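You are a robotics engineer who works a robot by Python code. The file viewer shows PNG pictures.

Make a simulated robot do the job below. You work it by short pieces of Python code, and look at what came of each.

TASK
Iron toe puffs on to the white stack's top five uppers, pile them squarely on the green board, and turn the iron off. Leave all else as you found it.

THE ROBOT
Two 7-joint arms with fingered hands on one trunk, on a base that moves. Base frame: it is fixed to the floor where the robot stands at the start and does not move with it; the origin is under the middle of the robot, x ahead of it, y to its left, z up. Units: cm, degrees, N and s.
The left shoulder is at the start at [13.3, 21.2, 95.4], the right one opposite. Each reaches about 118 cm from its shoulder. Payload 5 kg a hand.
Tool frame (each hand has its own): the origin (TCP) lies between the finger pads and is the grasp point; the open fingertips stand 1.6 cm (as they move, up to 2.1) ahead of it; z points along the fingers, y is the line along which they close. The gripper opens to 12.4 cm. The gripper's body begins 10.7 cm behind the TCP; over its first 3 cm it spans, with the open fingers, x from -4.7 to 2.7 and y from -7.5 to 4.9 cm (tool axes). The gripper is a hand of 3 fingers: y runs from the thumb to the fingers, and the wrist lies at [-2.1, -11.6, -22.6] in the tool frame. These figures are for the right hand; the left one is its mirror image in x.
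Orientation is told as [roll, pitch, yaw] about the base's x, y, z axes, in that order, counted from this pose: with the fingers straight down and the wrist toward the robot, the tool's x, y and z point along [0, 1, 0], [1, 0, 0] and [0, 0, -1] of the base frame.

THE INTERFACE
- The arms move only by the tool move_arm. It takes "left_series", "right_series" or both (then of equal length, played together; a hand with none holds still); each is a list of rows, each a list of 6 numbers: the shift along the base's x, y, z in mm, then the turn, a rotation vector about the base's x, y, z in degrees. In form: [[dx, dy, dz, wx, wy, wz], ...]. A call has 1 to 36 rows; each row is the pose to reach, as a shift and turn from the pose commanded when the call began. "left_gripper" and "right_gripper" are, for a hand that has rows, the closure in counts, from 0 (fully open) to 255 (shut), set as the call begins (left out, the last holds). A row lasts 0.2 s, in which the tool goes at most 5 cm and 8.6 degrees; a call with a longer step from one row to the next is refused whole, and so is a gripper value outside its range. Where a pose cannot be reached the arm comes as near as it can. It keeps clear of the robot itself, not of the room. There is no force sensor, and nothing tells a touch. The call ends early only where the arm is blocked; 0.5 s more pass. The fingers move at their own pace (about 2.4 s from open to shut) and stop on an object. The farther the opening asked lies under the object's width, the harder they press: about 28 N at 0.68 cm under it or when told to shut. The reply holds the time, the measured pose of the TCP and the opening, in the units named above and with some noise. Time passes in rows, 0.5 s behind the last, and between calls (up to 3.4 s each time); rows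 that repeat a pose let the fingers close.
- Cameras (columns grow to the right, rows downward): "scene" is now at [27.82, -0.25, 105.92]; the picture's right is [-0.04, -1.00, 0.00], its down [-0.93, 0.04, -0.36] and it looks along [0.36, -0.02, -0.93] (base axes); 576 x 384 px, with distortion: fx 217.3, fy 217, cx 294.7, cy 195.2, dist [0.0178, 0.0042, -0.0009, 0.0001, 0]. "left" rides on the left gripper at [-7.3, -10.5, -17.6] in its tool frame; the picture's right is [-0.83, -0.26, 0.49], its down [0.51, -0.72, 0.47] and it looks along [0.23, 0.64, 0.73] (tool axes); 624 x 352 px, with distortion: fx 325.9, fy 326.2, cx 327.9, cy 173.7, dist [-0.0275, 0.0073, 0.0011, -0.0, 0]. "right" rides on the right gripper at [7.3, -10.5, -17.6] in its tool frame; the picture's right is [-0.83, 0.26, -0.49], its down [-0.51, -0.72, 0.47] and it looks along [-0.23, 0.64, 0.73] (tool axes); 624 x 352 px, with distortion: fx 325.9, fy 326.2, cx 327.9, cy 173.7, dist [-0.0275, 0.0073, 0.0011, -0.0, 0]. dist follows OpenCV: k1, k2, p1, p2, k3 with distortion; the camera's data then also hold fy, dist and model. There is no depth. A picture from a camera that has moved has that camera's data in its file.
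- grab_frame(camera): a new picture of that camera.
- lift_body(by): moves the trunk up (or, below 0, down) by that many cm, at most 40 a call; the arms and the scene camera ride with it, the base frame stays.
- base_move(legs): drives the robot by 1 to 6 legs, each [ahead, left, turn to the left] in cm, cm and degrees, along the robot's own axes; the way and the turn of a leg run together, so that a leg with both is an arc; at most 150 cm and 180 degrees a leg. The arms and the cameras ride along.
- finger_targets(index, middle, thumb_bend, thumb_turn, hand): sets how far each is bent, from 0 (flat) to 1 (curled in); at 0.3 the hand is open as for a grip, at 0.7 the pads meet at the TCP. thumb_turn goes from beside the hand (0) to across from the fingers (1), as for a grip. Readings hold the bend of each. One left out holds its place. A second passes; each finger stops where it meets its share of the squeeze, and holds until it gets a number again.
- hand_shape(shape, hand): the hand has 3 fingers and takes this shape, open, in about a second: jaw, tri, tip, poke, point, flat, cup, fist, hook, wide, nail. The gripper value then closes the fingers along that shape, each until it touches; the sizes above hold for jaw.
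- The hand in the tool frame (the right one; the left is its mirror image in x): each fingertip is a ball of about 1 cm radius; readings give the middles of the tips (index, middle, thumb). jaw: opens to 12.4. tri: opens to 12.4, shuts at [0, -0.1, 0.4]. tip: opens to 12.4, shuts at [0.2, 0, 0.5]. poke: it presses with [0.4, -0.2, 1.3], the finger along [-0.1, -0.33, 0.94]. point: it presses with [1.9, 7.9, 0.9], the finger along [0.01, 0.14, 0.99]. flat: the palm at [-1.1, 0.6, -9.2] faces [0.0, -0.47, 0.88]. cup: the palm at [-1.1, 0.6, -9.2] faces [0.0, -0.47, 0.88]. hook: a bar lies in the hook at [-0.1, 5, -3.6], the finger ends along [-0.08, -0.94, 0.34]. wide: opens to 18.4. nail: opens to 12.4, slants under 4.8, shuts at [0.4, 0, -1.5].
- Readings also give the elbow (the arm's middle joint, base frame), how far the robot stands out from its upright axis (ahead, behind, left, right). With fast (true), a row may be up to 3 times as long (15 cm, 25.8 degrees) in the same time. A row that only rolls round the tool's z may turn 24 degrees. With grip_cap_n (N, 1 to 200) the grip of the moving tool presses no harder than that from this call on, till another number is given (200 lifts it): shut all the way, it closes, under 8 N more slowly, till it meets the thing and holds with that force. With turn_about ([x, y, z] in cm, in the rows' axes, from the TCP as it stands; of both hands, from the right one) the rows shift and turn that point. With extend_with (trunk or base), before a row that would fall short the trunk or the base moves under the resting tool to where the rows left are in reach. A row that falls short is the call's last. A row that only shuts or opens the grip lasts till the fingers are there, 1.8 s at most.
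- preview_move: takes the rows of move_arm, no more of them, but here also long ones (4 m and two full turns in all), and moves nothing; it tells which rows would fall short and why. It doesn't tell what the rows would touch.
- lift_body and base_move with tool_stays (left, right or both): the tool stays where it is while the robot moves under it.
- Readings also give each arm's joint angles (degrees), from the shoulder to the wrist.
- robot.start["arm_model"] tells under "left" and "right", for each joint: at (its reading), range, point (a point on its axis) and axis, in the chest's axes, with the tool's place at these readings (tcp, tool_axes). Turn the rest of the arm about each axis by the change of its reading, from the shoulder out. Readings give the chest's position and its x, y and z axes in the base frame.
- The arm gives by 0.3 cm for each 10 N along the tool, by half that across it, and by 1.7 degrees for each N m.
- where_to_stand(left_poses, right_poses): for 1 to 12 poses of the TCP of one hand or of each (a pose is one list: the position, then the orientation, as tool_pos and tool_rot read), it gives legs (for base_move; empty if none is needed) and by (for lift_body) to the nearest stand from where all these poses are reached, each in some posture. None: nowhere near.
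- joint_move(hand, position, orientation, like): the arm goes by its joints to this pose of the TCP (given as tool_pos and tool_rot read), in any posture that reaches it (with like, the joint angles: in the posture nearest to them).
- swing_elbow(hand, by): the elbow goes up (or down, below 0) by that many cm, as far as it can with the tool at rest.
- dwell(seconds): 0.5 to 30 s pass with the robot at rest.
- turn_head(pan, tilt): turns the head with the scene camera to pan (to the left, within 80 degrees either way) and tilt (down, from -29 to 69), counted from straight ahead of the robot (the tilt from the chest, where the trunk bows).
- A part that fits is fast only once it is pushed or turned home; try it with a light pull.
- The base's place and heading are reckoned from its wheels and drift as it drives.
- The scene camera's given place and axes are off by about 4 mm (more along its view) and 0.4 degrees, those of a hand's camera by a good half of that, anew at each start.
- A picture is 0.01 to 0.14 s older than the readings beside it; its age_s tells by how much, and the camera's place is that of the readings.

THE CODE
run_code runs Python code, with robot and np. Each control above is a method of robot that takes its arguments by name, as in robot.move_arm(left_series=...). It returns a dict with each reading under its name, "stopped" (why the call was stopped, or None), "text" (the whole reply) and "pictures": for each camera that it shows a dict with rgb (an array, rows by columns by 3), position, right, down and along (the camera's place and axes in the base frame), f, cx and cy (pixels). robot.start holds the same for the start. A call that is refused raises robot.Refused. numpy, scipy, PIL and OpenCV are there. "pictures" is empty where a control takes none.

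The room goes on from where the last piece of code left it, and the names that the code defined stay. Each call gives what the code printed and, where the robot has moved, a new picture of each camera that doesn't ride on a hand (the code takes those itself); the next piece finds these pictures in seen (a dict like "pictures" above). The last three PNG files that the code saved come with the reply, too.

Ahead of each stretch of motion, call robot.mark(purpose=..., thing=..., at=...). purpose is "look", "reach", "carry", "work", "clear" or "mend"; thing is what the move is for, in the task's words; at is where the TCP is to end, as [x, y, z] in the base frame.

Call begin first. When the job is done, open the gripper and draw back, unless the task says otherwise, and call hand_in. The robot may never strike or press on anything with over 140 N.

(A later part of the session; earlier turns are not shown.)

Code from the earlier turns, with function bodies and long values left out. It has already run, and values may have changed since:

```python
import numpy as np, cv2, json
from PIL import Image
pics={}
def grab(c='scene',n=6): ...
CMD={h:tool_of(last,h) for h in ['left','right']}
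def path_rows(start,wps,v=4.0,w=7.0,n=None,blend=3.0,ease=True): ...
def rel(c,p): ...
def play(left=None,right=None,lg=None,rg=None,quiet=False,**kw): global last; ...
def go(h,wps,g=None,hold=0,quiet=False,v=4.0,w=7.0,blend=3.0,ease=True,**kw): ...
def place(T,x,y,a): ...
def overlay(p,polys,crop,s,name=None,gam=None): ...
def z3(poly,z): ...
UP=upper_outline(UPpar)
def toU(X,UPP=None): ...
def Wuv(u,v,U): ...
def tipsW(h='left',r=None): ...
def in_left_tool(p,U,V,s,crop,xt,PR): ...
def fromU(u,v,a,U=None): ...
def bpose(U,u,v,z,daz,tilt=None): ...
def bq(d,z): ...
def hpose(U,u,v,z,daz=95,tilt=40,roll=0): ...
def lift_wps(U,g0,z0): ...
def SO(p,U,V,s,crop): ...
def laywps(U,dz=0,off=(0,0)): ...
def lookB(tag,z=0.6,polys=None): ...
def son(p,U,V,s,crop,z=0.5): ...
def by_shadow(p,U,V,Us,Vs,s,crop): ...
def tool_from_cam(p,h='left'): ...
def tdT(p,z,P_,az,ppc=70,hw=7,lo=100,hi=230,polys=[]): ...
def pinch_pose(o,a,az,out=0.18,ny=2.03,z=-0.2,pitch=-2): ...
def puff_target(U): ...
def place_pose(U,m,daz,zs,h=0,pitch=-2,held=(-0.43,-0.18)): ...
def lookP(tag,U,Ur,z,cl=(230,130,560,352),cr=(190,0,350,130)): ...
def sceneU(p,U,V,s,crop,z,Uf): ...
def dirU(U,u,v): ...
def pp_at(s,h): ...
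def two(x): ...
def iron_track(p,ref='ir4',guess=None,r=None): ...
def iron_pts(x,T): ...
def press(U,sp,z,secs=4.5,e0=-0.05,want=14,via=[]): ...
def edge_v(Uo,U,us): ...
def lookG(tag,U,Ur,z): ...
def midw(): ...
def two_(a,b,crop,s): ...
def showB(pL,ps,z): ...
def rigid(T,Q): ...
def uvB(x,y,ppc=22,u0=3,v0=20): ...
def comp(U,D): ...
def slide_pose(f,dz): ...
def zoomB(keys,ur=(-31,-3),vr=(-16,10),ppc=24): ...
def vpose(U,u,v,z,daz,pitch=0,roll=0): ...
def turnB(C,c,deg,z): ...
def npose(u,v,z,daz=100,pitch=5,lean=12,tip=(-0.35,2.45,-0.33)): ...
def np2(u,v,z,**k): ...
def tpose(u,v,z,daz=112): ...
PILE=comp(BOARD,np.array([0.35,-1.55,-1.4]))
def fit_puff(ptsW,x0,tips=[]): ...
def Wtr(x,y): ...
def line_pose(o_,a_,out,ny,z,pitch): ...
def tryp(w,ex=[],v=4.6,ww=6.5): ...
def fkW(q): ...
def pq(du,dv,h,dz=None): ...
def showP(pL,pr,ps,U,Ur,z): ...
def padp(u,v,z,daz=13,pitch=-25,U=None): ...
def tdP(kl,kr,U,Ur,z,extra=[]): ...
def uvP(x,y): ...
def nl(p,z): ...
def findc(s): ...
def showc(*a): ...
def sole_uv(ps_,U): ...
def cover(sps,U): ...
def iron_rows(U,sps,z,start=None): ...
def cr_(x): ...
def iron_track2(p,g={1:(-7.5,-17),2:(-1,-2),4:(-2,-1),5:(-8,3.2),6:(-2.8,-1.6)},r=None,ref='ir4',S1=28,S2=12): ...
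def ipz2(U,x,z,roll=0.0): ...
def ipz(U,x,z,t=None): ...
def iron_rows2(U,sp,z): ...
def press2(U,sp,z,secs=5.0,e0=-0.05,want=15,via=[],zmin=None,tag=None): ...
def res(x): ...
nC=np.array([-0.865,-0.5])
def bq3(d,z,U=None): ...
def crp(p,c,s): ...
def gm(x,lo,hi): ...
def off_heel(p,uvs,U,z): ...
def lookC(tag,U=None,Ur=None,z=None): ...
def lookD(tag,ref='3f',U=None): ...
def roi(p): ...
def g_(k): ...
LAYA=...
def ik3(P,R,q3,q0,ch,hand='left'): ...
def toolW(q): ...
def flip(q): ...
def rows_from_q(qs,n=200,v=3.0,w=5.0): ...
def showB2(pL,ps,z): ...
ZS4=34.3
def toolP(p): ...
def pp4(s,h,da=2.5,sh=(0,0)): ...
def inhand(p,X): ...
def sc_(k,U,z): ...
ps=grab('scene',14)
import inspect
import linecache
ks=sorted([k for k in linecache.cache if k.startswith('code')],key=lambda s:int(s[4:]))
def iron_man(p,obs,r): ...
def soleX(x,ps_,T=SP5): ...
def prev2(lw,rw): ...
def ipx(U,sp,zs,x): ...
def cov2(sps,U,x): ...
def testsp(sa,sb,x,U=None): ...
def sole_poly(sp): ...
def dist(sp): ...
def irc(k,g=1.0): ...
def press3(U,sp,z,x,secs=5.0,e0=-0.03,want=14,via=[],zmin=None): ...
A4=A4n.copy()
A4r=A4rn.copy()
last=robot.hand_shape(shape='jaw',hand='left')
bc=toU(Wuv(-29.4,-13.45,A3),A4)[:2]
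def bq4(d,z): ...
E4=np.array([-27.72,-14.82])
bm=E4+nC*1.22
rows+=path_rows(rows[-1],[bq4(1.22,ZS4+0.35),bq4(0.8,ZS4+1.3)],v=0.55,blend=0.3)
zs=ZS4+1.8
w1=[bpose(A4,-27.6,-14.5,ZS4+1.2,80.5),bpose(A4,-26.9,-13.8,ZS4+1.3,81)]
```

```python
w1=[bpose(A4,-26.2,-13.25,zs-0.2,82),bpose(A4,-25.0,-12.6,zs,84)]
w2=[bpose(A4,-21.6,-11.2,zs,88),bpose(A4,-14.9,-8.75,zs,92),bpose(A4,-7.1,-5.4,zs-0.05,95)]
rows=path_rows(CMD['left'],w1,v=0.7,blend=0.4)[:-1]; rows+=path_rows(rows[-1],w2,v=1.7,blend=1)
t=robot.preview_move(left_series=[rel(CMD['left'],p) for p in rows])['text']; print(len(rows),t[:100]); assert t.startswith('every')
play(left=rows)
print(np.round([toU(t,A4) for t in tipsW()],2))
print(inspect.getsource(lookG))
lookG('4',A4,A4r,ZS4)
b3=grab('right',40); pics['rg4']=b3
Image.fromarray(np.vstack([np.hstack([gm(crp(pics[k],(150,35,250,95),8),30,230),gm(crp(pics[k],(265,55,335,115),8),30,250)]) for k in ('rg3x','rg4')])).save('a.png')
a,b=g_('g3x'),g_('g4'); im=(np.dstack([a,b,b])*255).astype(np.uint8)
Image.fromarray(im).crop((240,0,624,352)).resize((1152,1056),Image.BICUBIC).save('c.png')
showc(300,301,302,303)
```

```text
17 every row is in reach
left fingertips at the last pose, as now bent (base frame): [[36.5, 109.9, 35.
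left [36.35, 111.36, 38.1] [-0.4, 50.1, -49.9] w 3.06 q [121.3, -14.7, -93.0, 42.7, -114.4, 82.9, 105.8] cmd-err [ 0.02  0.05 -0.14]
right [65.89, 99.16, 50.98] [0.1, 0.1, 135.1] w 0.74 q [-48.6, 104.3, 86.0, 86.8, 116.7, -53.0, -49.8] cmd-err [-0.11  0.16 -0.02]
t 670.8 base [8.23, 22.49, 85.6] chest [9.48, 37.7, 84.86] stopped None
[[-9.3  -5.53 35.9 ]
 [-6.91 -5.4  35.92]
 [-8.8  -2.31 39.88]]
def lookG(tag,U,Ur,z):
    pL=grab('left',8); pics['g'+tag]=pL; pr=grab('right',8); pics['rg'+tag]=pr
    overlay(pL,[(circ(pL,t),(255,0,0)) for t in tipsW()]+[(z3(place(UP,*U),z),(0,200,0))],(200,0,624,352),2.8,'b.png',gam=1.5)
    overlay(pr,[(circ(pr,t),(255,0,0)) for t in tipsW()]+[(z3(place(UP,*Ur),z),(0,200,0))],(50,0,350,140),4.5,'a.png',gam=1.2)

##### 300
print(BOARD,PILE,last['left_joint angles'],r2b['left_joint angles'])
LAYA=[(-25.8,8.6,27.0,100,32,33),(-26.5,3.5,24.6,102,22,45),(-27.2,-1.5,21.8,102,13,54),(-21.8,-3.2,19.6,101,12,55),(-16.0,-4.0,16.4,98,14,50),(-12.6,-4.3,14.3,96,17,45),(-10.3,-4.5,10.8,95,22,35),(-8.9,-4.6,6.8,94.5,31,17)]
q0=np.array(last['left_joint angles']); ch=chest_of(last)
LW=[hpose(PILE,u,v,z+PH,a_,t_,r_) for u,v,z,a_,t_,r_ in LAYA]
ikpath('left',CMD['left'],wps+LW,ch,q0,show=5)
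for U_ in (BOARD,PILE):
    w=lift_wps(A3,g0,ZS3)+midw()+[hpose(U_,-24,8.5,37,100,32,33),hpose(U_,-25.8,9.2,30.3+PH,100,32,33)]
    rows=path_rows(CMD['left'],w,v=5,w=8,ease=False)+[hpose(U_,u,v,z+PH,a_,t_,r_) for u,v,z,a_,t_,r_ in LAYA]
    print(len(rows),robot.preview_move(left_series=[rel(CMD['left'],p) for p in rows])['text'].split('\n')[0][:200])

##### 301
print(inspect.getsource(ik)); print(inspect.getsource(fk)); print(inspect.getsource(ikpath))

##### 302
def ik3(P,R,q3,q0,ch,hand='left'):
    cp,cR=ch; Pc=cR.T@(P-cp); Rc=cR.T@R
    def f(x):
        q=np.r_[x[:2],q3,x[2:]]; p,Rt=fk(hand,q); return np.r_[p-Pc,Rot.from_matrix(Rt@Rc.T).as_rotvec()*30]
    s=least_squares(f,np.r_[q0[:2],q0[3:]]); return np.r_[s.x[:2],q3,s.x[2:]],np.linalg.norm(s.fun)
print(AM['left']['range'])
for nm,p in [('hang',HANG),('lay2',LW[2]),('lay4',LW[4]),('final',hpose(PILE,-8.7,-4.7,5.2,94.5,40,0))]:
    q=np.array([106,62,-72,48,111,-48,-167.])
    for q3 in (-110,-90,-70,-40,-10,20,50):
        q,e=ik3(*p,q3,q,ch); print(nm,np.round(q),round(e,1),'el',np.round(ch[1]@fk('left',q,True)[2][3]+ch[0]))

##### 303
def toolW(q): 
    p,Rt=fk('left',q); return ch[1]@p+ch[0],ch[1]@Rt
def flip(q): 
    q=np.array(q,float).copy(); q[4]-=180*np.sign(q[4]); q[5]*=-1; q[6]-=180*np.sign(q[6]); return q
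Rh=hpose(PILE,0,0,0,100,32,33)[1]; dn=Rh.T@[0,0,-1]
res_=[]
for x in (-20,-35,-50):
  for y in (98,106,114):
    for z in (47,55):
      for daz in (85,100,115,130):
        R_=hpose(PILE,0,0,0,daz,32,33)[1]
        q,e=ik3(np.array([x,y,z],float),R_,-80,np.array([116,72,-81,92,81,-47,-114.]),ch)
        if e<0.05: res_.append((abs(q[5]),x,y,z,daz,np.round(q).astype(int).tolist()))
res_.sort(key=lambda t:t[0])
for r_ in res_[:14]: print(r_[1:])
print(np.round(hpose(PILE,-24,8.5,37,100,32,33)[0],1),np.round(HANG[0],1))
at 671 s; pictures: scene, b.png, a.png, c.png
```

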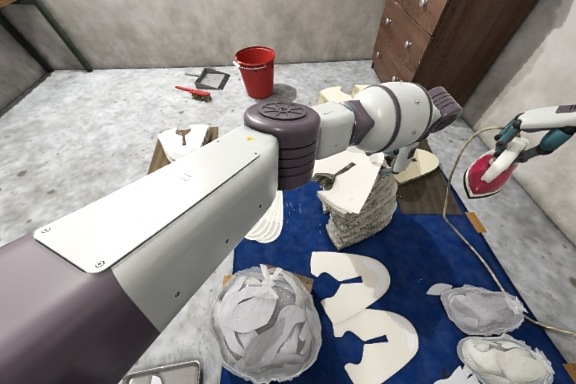

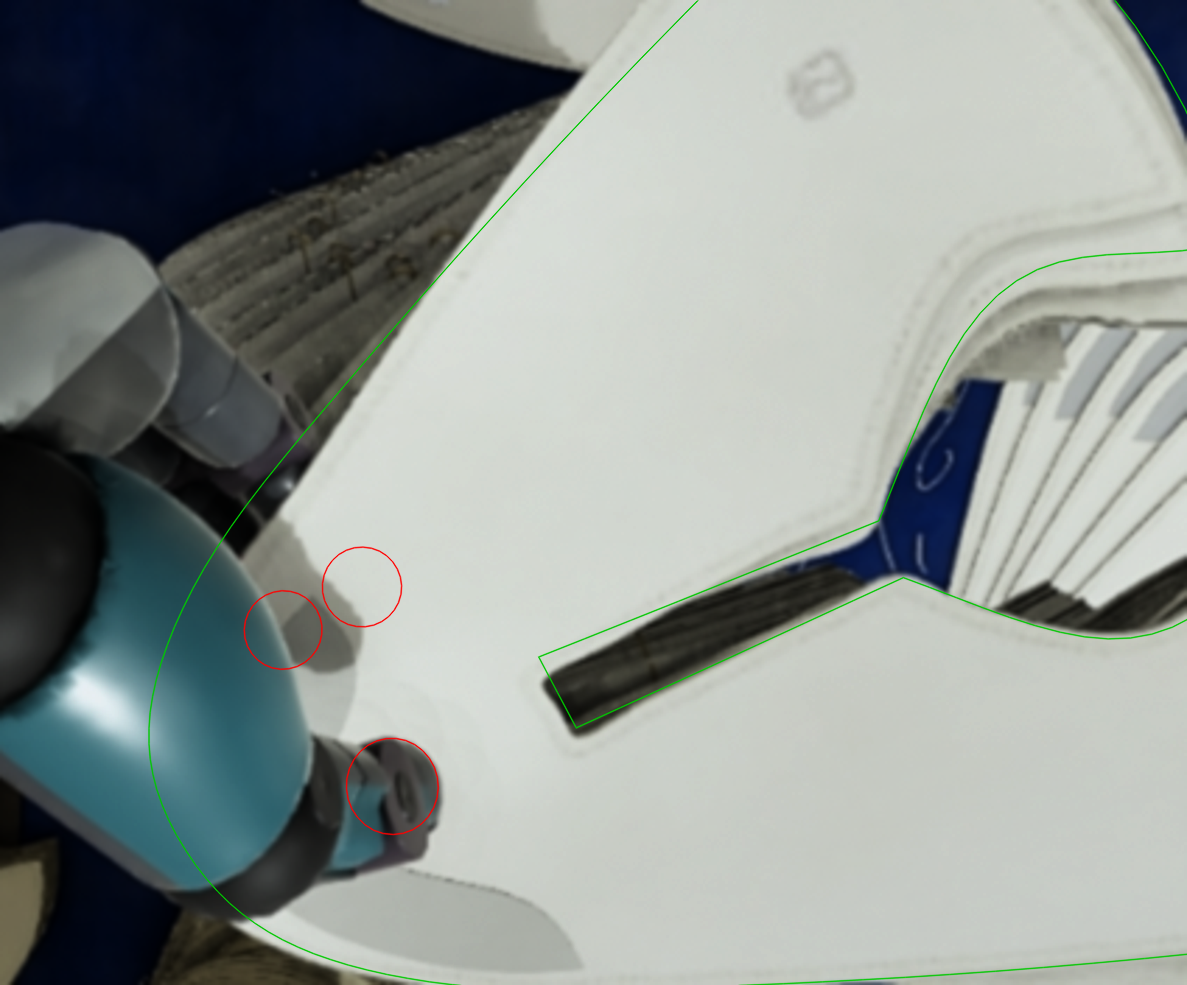

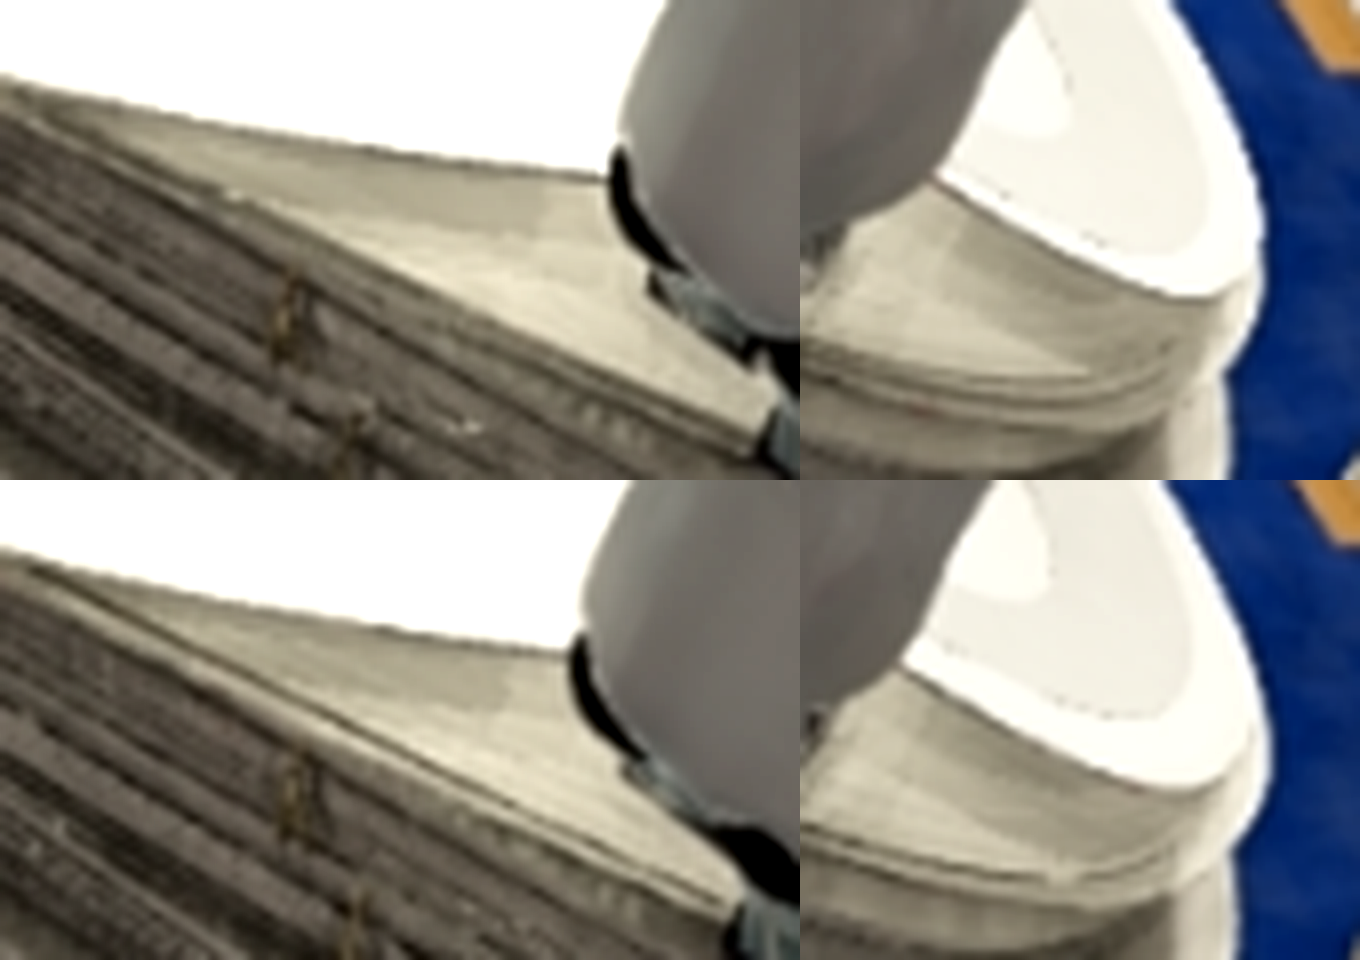

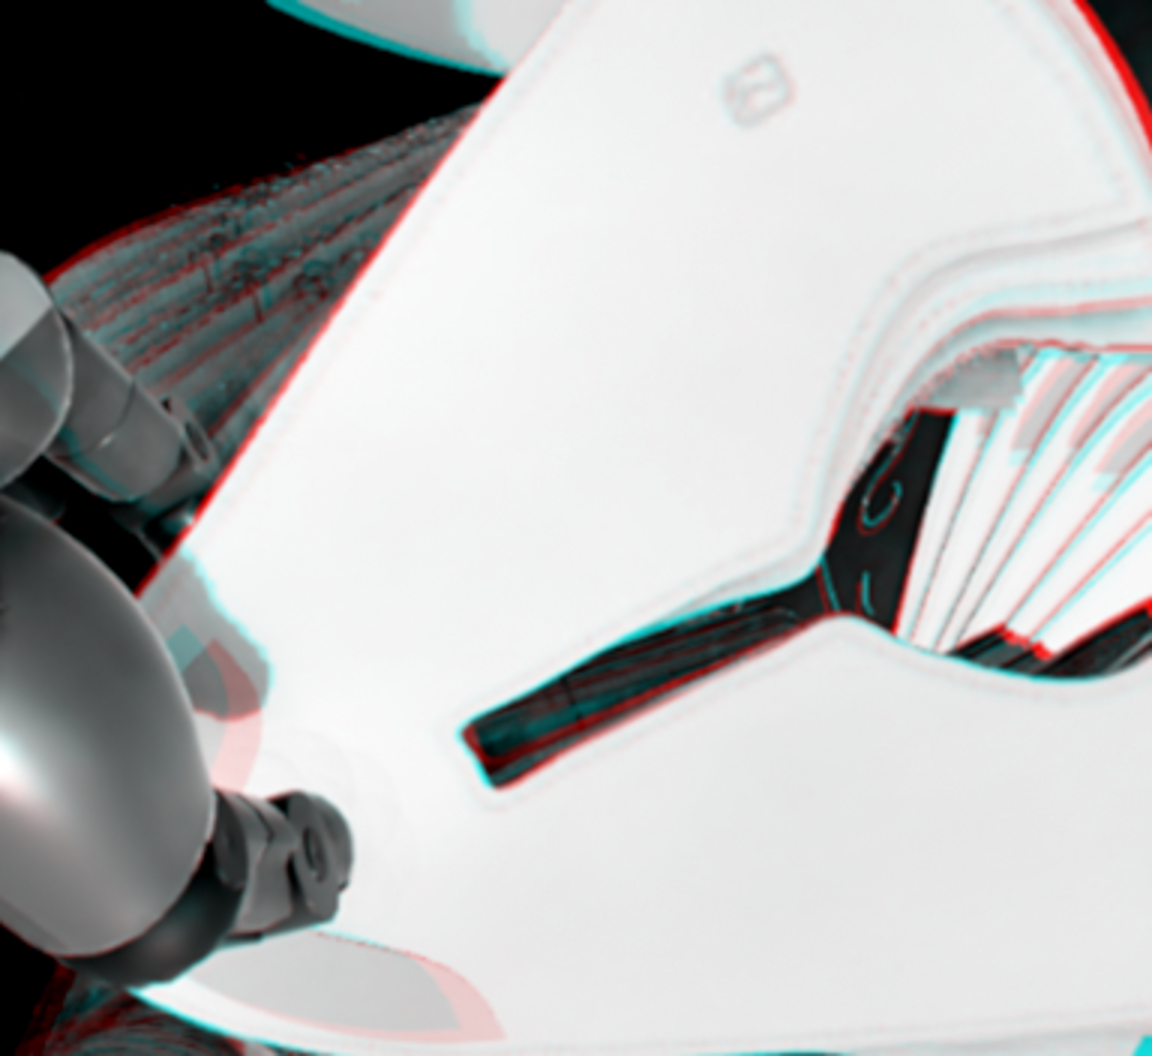

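```python
g0=toU(CMD['left'][0],A4); print(np.round(g0,2))
PH=0.66
HANG=hpose(PILE,-25.8,9.2,30.3+PH,100,32,33)
wps=lift_wps(A4,g0,ZS4)+midw()+[hpose(PILE,-24,8.5,37,100,32,33),HANG]
LW=[hpose(PILE,u,v,z+PH,a_,t_,r_) for u,v,z,a_,t_,r_ in LAYA]
rows=path_rows(CMD['left'],wps,v=6,w=9,ease=False)+LW+[hpose(PILE,-8.8,-4.7,5.5,94.5,40,0)]
t=robot.preview_move(left_series=[rel(CMD['left'],p) for p in rows])['text']; print(len(rows),t[:300])
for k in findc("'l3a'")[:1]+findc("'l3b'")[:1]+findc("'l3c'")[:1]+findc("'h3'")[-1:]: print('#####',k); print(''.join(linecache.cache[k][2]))
```

```text
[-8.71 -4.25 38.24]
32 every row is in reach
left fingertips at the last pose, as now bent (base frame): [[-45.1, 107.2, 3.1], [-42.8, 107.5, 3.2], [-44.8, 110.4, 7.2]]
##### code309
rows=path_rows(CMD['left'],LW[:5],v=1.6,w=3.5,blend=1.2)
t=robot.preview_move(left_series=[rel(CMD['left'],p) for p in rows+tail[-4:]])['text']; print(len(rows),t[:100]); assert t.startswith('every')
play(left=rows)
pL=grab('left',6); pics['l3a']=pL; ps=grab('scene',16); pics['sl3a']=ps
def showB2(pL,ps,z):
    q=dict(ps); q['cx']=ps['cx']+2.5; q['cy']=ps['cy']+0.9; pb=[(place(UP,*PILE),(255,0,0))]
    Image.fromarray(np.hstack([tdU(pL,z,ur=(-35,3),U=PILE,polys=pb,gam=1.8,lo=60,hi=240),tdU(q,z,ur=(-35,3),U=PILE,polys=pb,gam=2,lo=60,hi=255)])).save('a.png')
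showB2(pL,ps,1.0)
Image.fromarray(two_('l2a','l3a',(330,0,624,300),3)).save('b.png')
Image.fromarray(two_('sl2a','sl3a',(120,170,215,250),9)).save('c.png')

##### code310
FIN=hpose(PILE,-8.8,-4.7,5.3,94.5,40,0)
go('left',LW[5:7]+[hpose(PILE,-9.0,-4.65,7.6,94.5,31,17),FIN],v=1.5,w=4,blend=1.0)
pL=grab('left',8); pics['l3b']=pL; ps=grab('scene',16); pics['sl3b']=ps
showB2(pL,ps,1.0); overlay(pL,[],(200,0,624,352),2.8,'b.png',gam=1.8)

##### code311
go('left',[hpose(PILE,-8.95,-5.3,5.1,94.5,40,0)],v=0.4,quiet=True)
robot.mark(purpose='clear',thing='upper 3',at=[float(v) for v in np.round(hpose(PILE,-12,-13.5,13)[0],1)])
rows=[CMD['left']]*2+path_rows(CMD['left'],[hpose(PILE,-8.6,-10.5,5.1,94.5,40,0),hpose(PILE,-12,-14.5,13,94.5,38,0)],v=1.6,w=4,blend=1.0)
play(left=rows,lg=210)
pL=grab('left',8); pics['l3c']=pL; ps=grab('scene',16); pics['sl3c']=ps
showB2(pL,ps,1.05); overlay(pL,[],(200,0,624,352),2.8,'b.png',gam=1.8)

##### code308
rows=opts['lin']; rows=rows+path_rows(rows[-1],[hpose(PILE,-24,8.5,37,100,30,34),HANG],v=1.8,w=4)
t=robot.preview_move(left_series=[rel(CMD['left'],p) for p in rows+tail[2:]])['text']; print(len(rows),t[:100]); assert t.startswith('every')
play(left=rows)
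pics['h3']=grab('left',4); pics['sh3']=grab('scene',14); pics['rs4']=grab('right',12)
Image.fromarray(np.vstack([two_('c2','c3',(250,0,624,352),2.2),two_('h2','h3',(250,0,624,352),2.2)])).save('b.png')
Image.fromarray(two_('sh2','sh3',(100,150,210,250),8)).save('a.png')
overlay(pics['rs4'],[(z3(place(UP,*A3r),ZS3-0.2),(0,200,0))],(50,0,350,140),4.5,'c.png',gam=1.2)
at 671 s; pictures: scene
```

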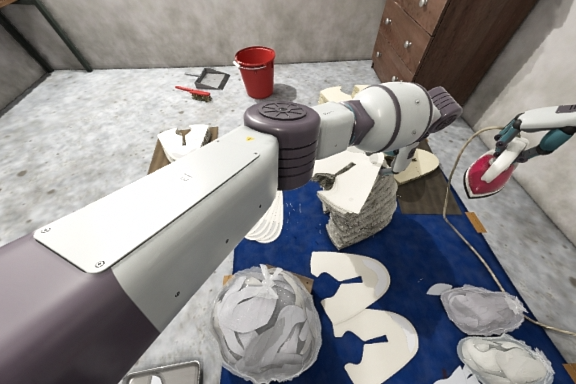

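```python
go('left',[(CMD['left'][0]+[0,0,-0.5],CMD['left'][1])],g=255,hold=3,v=0.3,grip_cap_n=8)
print(last['left_fingertips'])
pL=grab('left',6); pics['c4']=pL
robot.mark(purpose='carry',thing='upper 4',at=[float(v) for v in np.round(hpose(PILE,-8.9,-5.2,5.4,94.5,40,0)[0],1)])
rows=path_rows(CMD['left'],wps[:-1],v=3.4,w=5,blend=4)[:-1]
rows+=path_rows(rows[-1],wps[-1:],v=1.6,w=4)
play(left=rows)
pics['h4']=grab('left',4); pics['sh4']=grab('scene',14); pics['rs5']=grab('right',20)
Image.fromarray(np.vstack([two_('c3','c4',(250,0,624,352),2.2),two_('h3','h4',(250,0,624,352),2.2)])).save('b.png')
Image.fromarray(two_('sh3','sh4',(100,150,210,250),8)).save('a.png')
overlay(pics['rs5'],[(z3(place(UP,*A4r),ZS4-0.2),(0,200,0))],(50,0,350,140),4.5,'c.png',gam=1.2)
```

```text
left [36.3, 111.38, 37.62] [-0.2, 50.2, -49.8] w 0.01 q [121.0, -14.7, -93.2, 42.4, -114.7, 82.4, 105.7] cmd-err [-0.03  0.07 -0.12]
right [65.89, 99.16, 50.98] [0.1, 0.1, 135.1] w 0.74 q [-48.6, 104.3, 86.0, 86.8, 116.7, -53.0, -49.9] cmd-err [-0.11  0.16 -0.02]
t 673.5 base [8.23, 22.49, 85.6] chest [9.48, 37.7, 84.86] stopped None
[[-0.84, 0.66, 0.64], [1.59, 0.53, 0.49], [0.0, -1.19, 0.46]]
left [-62.46, 121.18, 30.71] [40.9, 45.5, -25.6] w 0.01 q [105.2, 54.9, -74.0, 33.7, -62.0, 48.8, 2.1] cmd-err [-0.11 -0.05 -0.25]
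right [65.89, 99.16, 50.98] [0.1, 0.1, 135.1] w 0.65 q [-48.7, 104.4, 86.0, 86.7, 116.8, -52.9, -49.9] cmd-err [-0.11  0.16 -0.02]
t 683.4 base [8.23, 22.49, 85.6] chest [9.46, 37.77, 84.96] stopped None
at 688 s; pictures: scene, b.png, a.png, c.png
```

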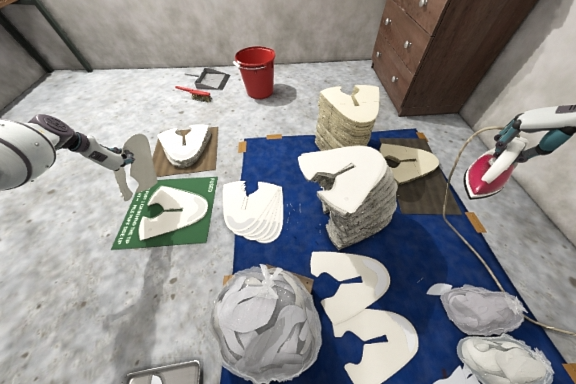

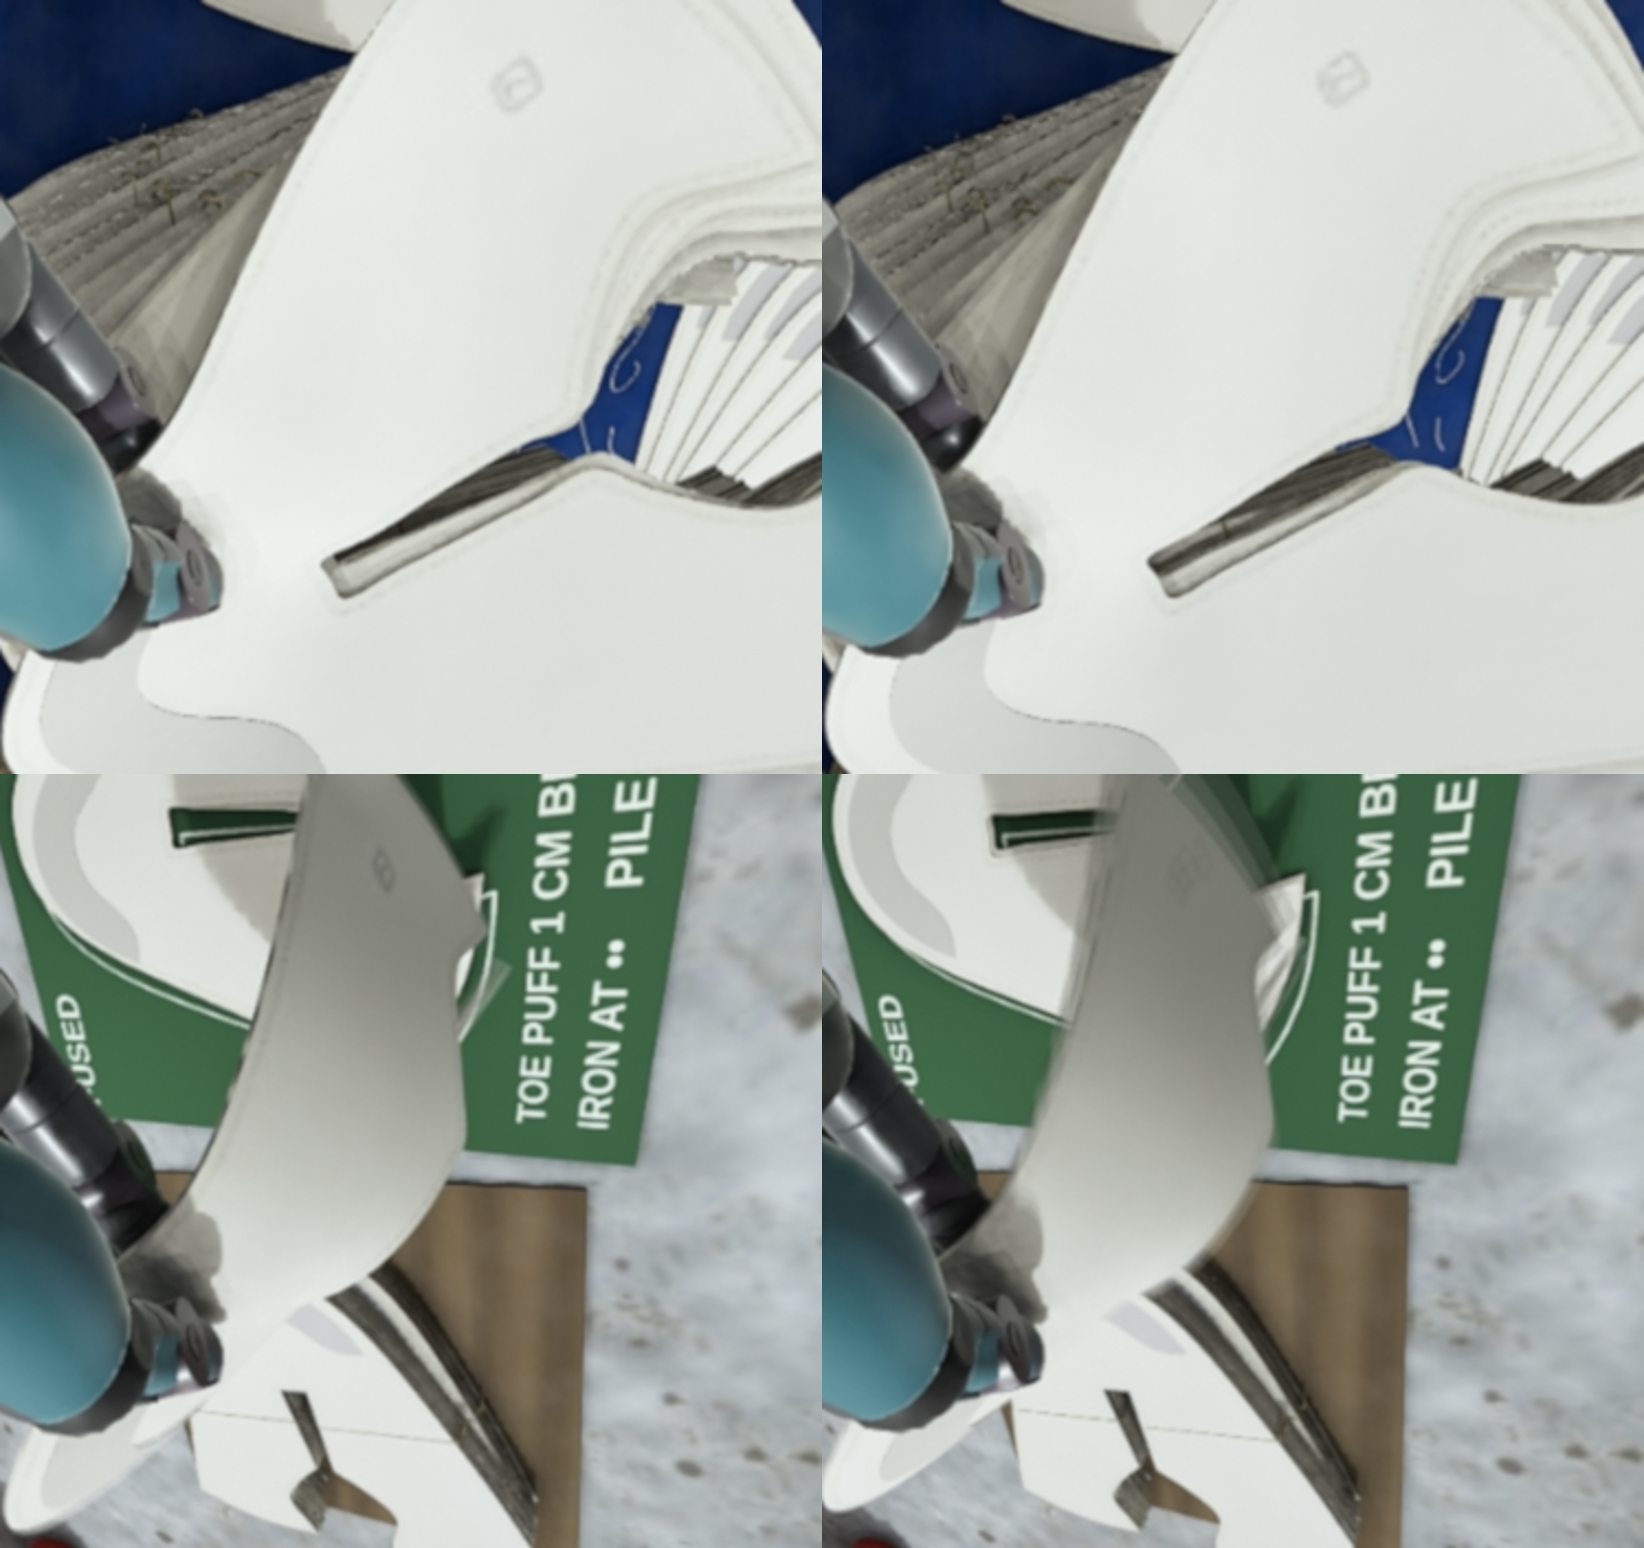

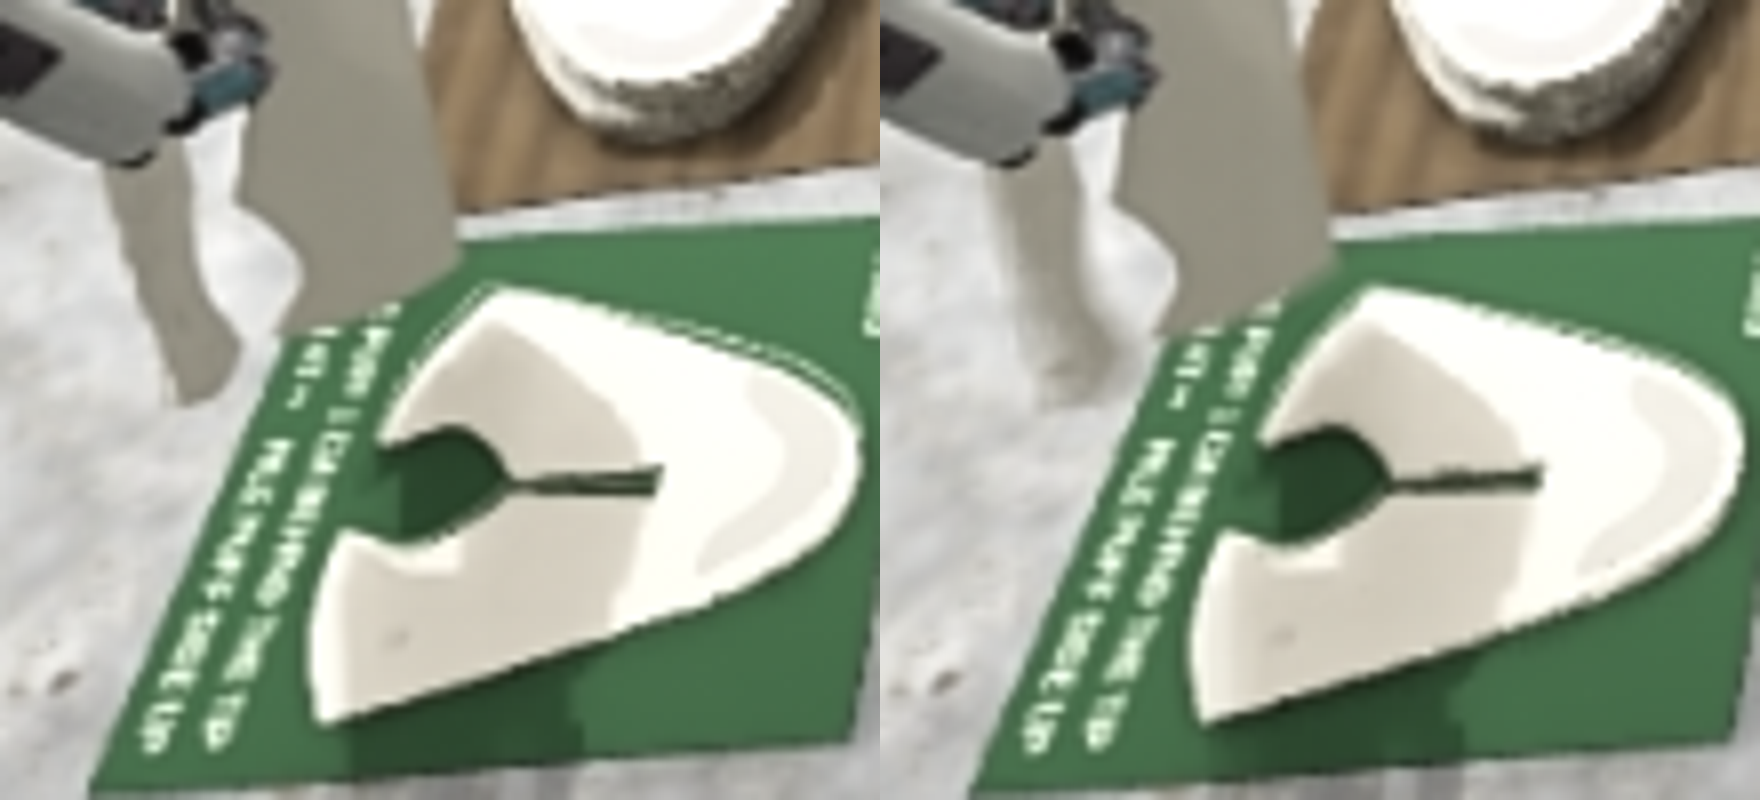

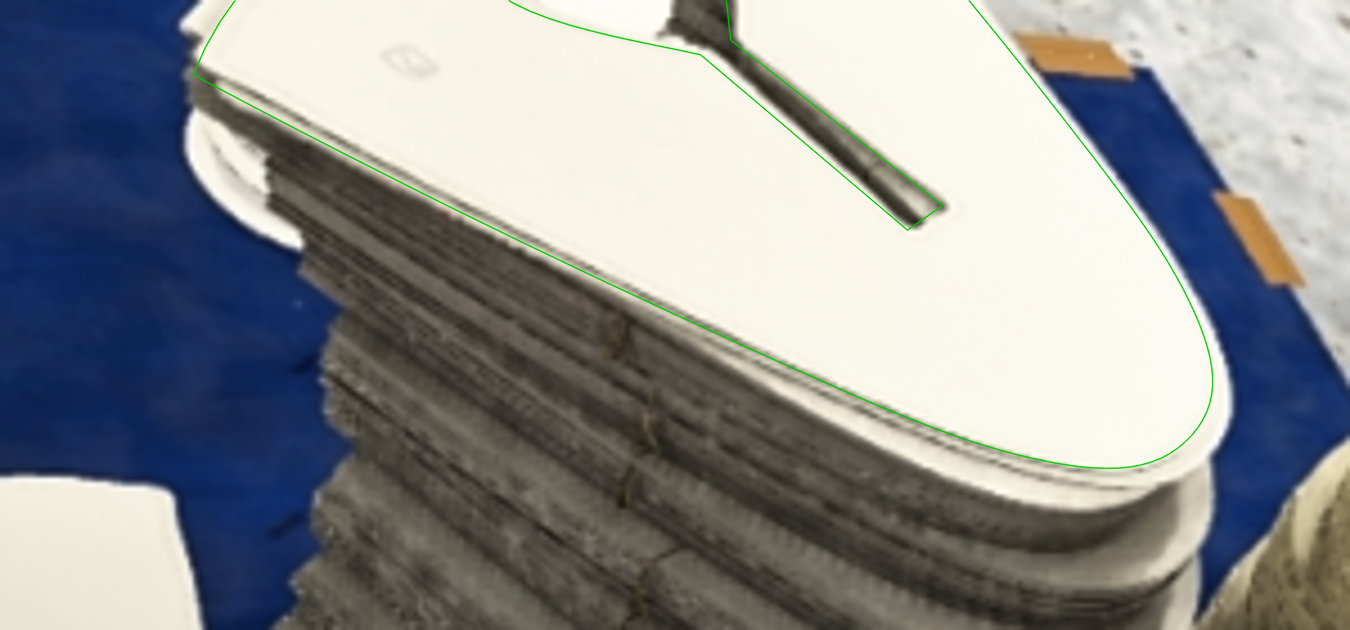

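```python
a=grab('left',1)['rgb'].astype(float); b=grab('left',1)['rgb'].astype(float); 
d=np.abs(cv2.GaussianBlur(a,(0,0),1.5)-cv2.GaussianBlur(b,(0,0),1.5)).mean(2)[:200,350:520]; print(d.max(),np.percentile(d,99))
assert np.percentile(d,99)<12
rows=path_rows(CMD['left'],LW[:5],v=1.6,w=3.5,blend=1.2)
play(left=rows)
pL=grab('left',6); pics['l4a']=pL; ps=grab('scene',16); pics['sl4a']=ps
showB2(pL,ps,1.2)
Image.fromarray(two_('l3a','l4a',(330,0,624,300),3)).save('b.png')
Image.fromarray(two_('sl3a','sl4a',(120,170,215,250),9)).save('c.png')
```

```text
15.074060589656511 14.368204932544625
Traceback (most recent call last):
  File "code348", line 3, in <module>
    assert np.percentile(d,99)<12
           ^^^^^^^^^^^^^^^^^^^^^^
AssertionError
at 691 s; pictures: none, as the robot has not moved
```

```python
fr=[grab('left',1)['rgb'] for i in range(4)]
Image.fromarray(np.hstack([np.array(Image.fromarray(f).crop((350,0,520,220)).resize((510,660),Image.BICUBIC)) for f in fr])).save('a.png')
for f in fr:
    g=cv2.GaussianBlur(f.astype(float).mean(2),(0,0),1); row=g[60,370:500]; print(round(g.mean(),1),370+np.argmax(np.abs(np.diff(row[:45]))),430+np.argmax(np.abs(np.diff(row[60:]))))
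```

```text
139.9 373 471
134.2 373 471
125.2 372 471
126.1 372 471
at 691 s; pictures: none, as the robot has not moved
```

```python
rows=path_rows(CMD['left'],LW[:5],v=1.6,w=3.5,blend=1.2)
play(left=rows)
pL=grab('left',6); pics['l4a']=pL; ps=grab('scene',16); pics['sl4a']=ps
showB2(pL,ps,1.2)
Image.fromarray(two_('l3a','l4a',(330,0,624,300),3)).save('b.png')
Image.fromarray(two_('sl3a','sl4a',(120,170,215,250),9)).save('c.png')
```

```text
left [-51.74, 108.69, 16.95] [72.0, 38.5, 0.3] w 0.01 q [61.3, 58.2, -42.0, 61.3, -24.6, 20.3, -34.2] cmd-err [-0.01  0.01 -0.11]
right [65.88, 99.16, 50.99] [0.0, 0.1, 135.1] w 0.77 q [-48.6, 104.4, 86.0, 86.8, 116.7, -52.9, -49.9] cmd-err [-0.12  0.16 -0.01]
t 695.8 base [8.23, 22.49, 85.6] chest [9.46, 37.78, 84.93] stopped None
at 696 s; pictures: scene, a.png, b.png, c.png
```

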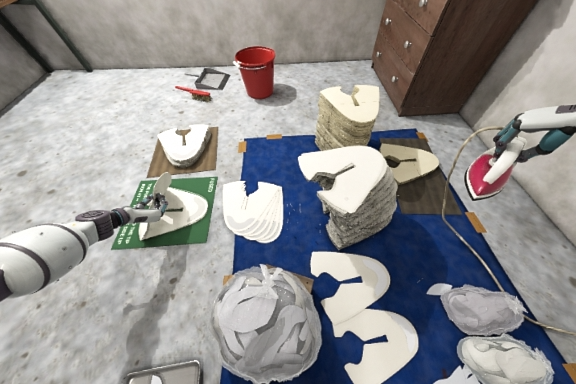

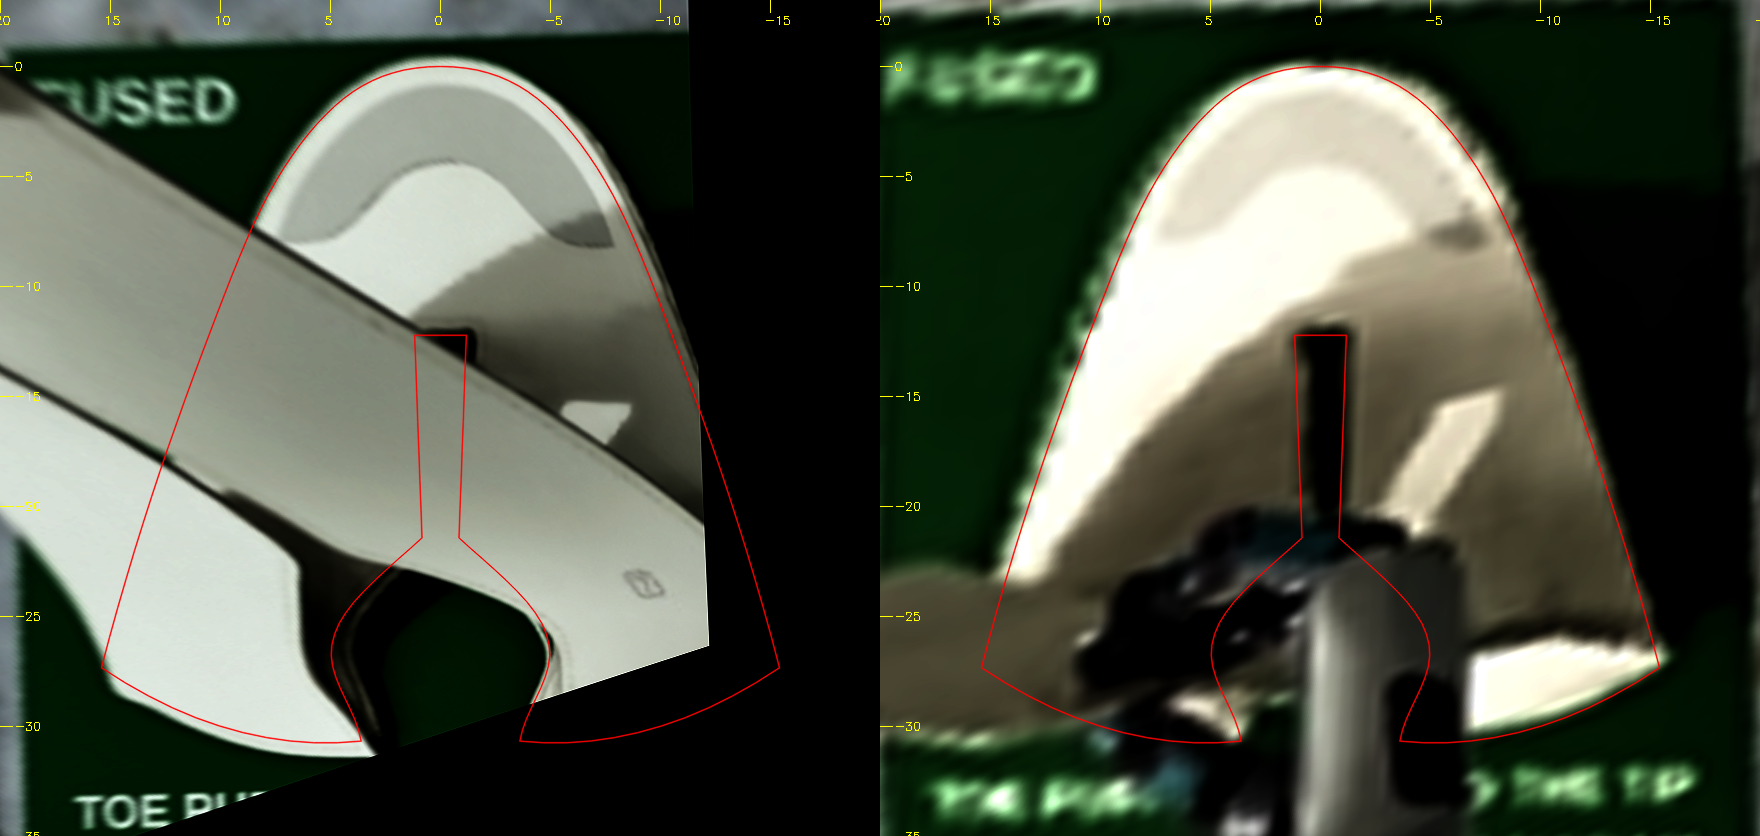

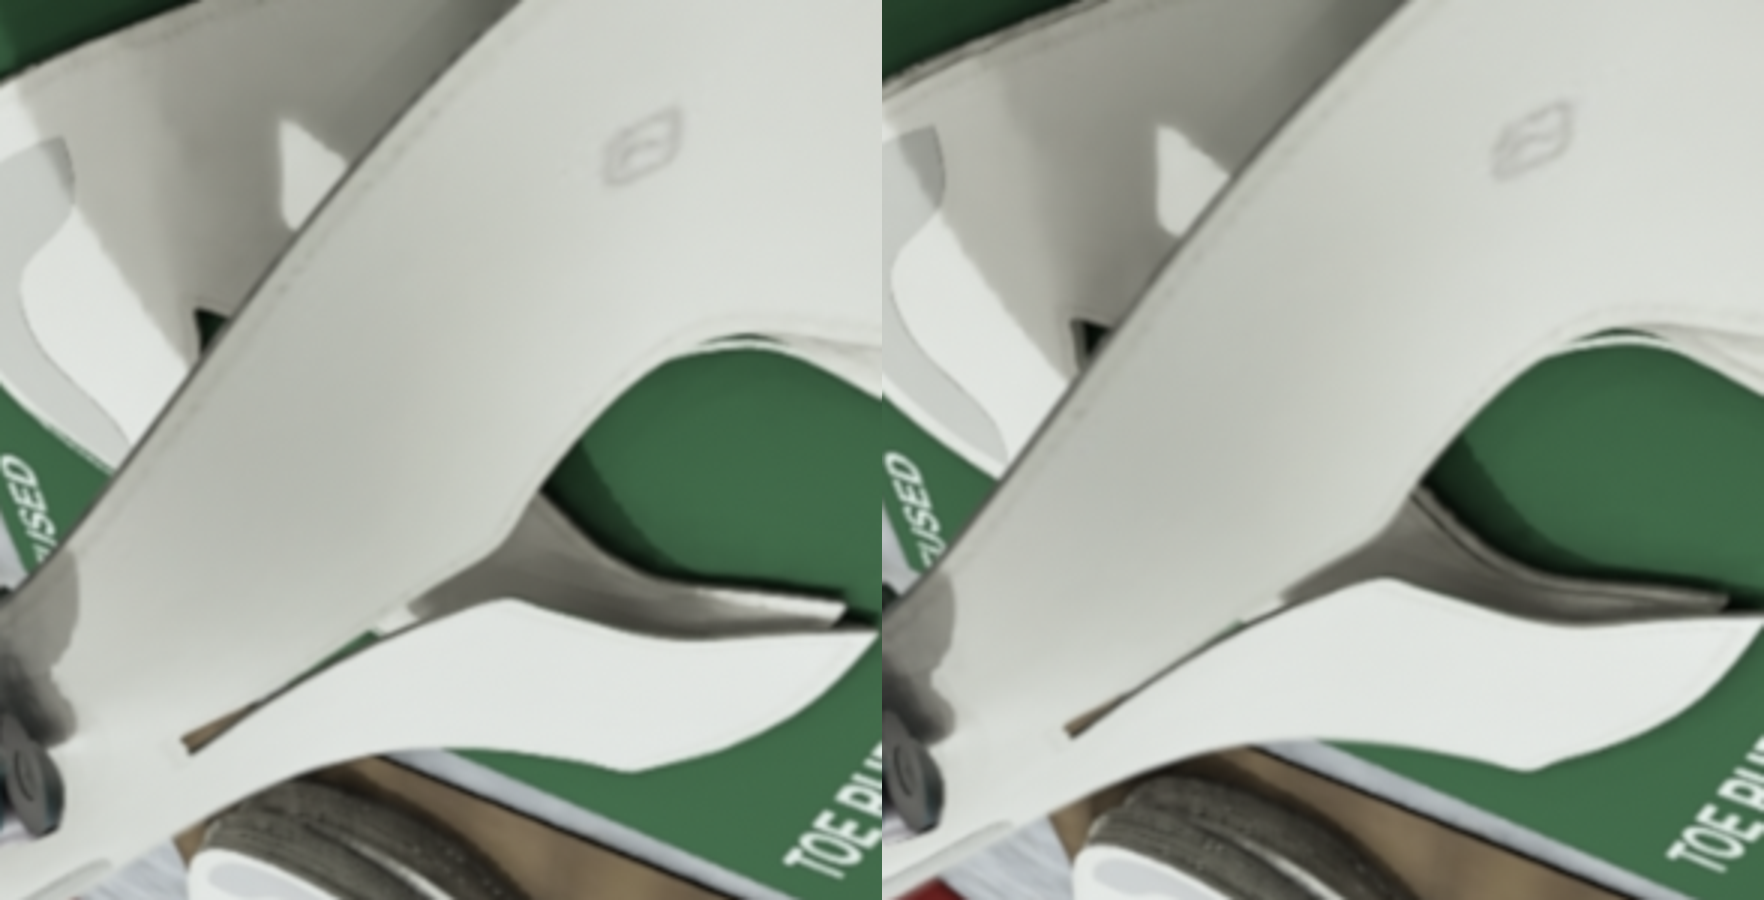

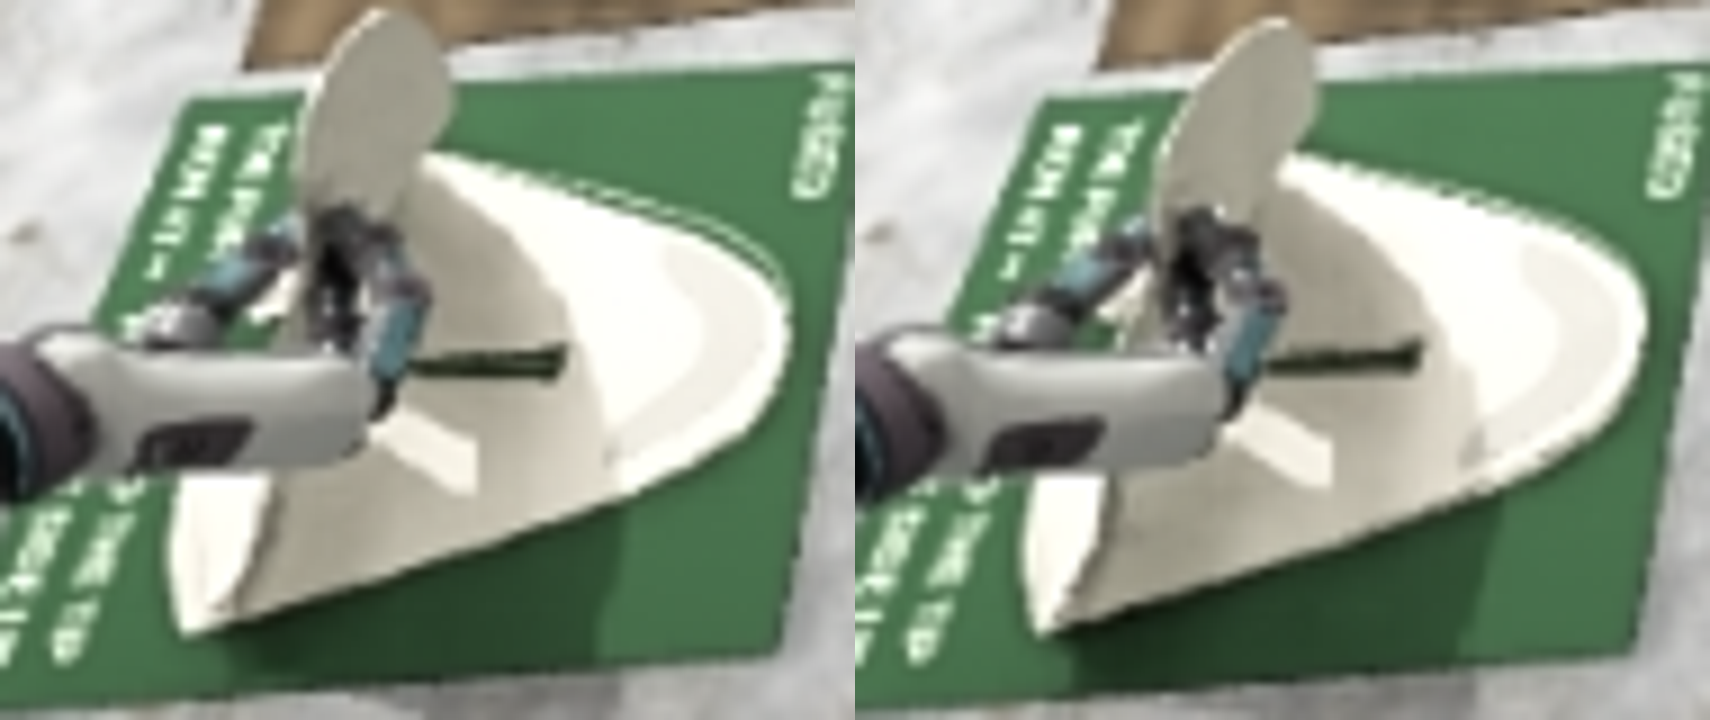

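```python
FIN=hpose(PILE,-8.9,-4.9,5.5,94.5,40,0)
go('left',LW[5:7]+[hpose(PILE,-9.05,-4.75,7.8,94.5,31,17),FIN],v=1.5,w=4,blend=1.0)
pL=grab('left',8); pics['l4b']=pL; ps=grab('scene',16); pics['sl4b']=ps
showB2(pL,ps,1.25); Image.fromarray(two_('l3b','l4b',(300,0,624,352),2.8)).save('b.png')
Image.fromarray(two_('sl3b','sl4b',(120,170,215,250),9)).save('c.png')
```

```text
left [-44.57, 108.22, 5.37] [-0.1, 49.9, -81.9] w 0.01 q [113.9, 43.2, -137.5, 54.4, -67.3, 17.3, 21.7] cmd-err [ 0.02 -0.01 -0.13]
right [65.89, 99.16, 50.98] [0.0, 0.1, 135.1] w 0.75 q [-48.6, 104.3, 86.0, 86.8, 116.7, -52.9, -49.8] cmd-err [-0.11  0.16 -0.02]
t 700.2 base [8.23, 22.49, 85.6] chest [9.44, 37.51, 84.85] stopped None
at 700 s; pictures: scene, a.png, b.png, c.png
```

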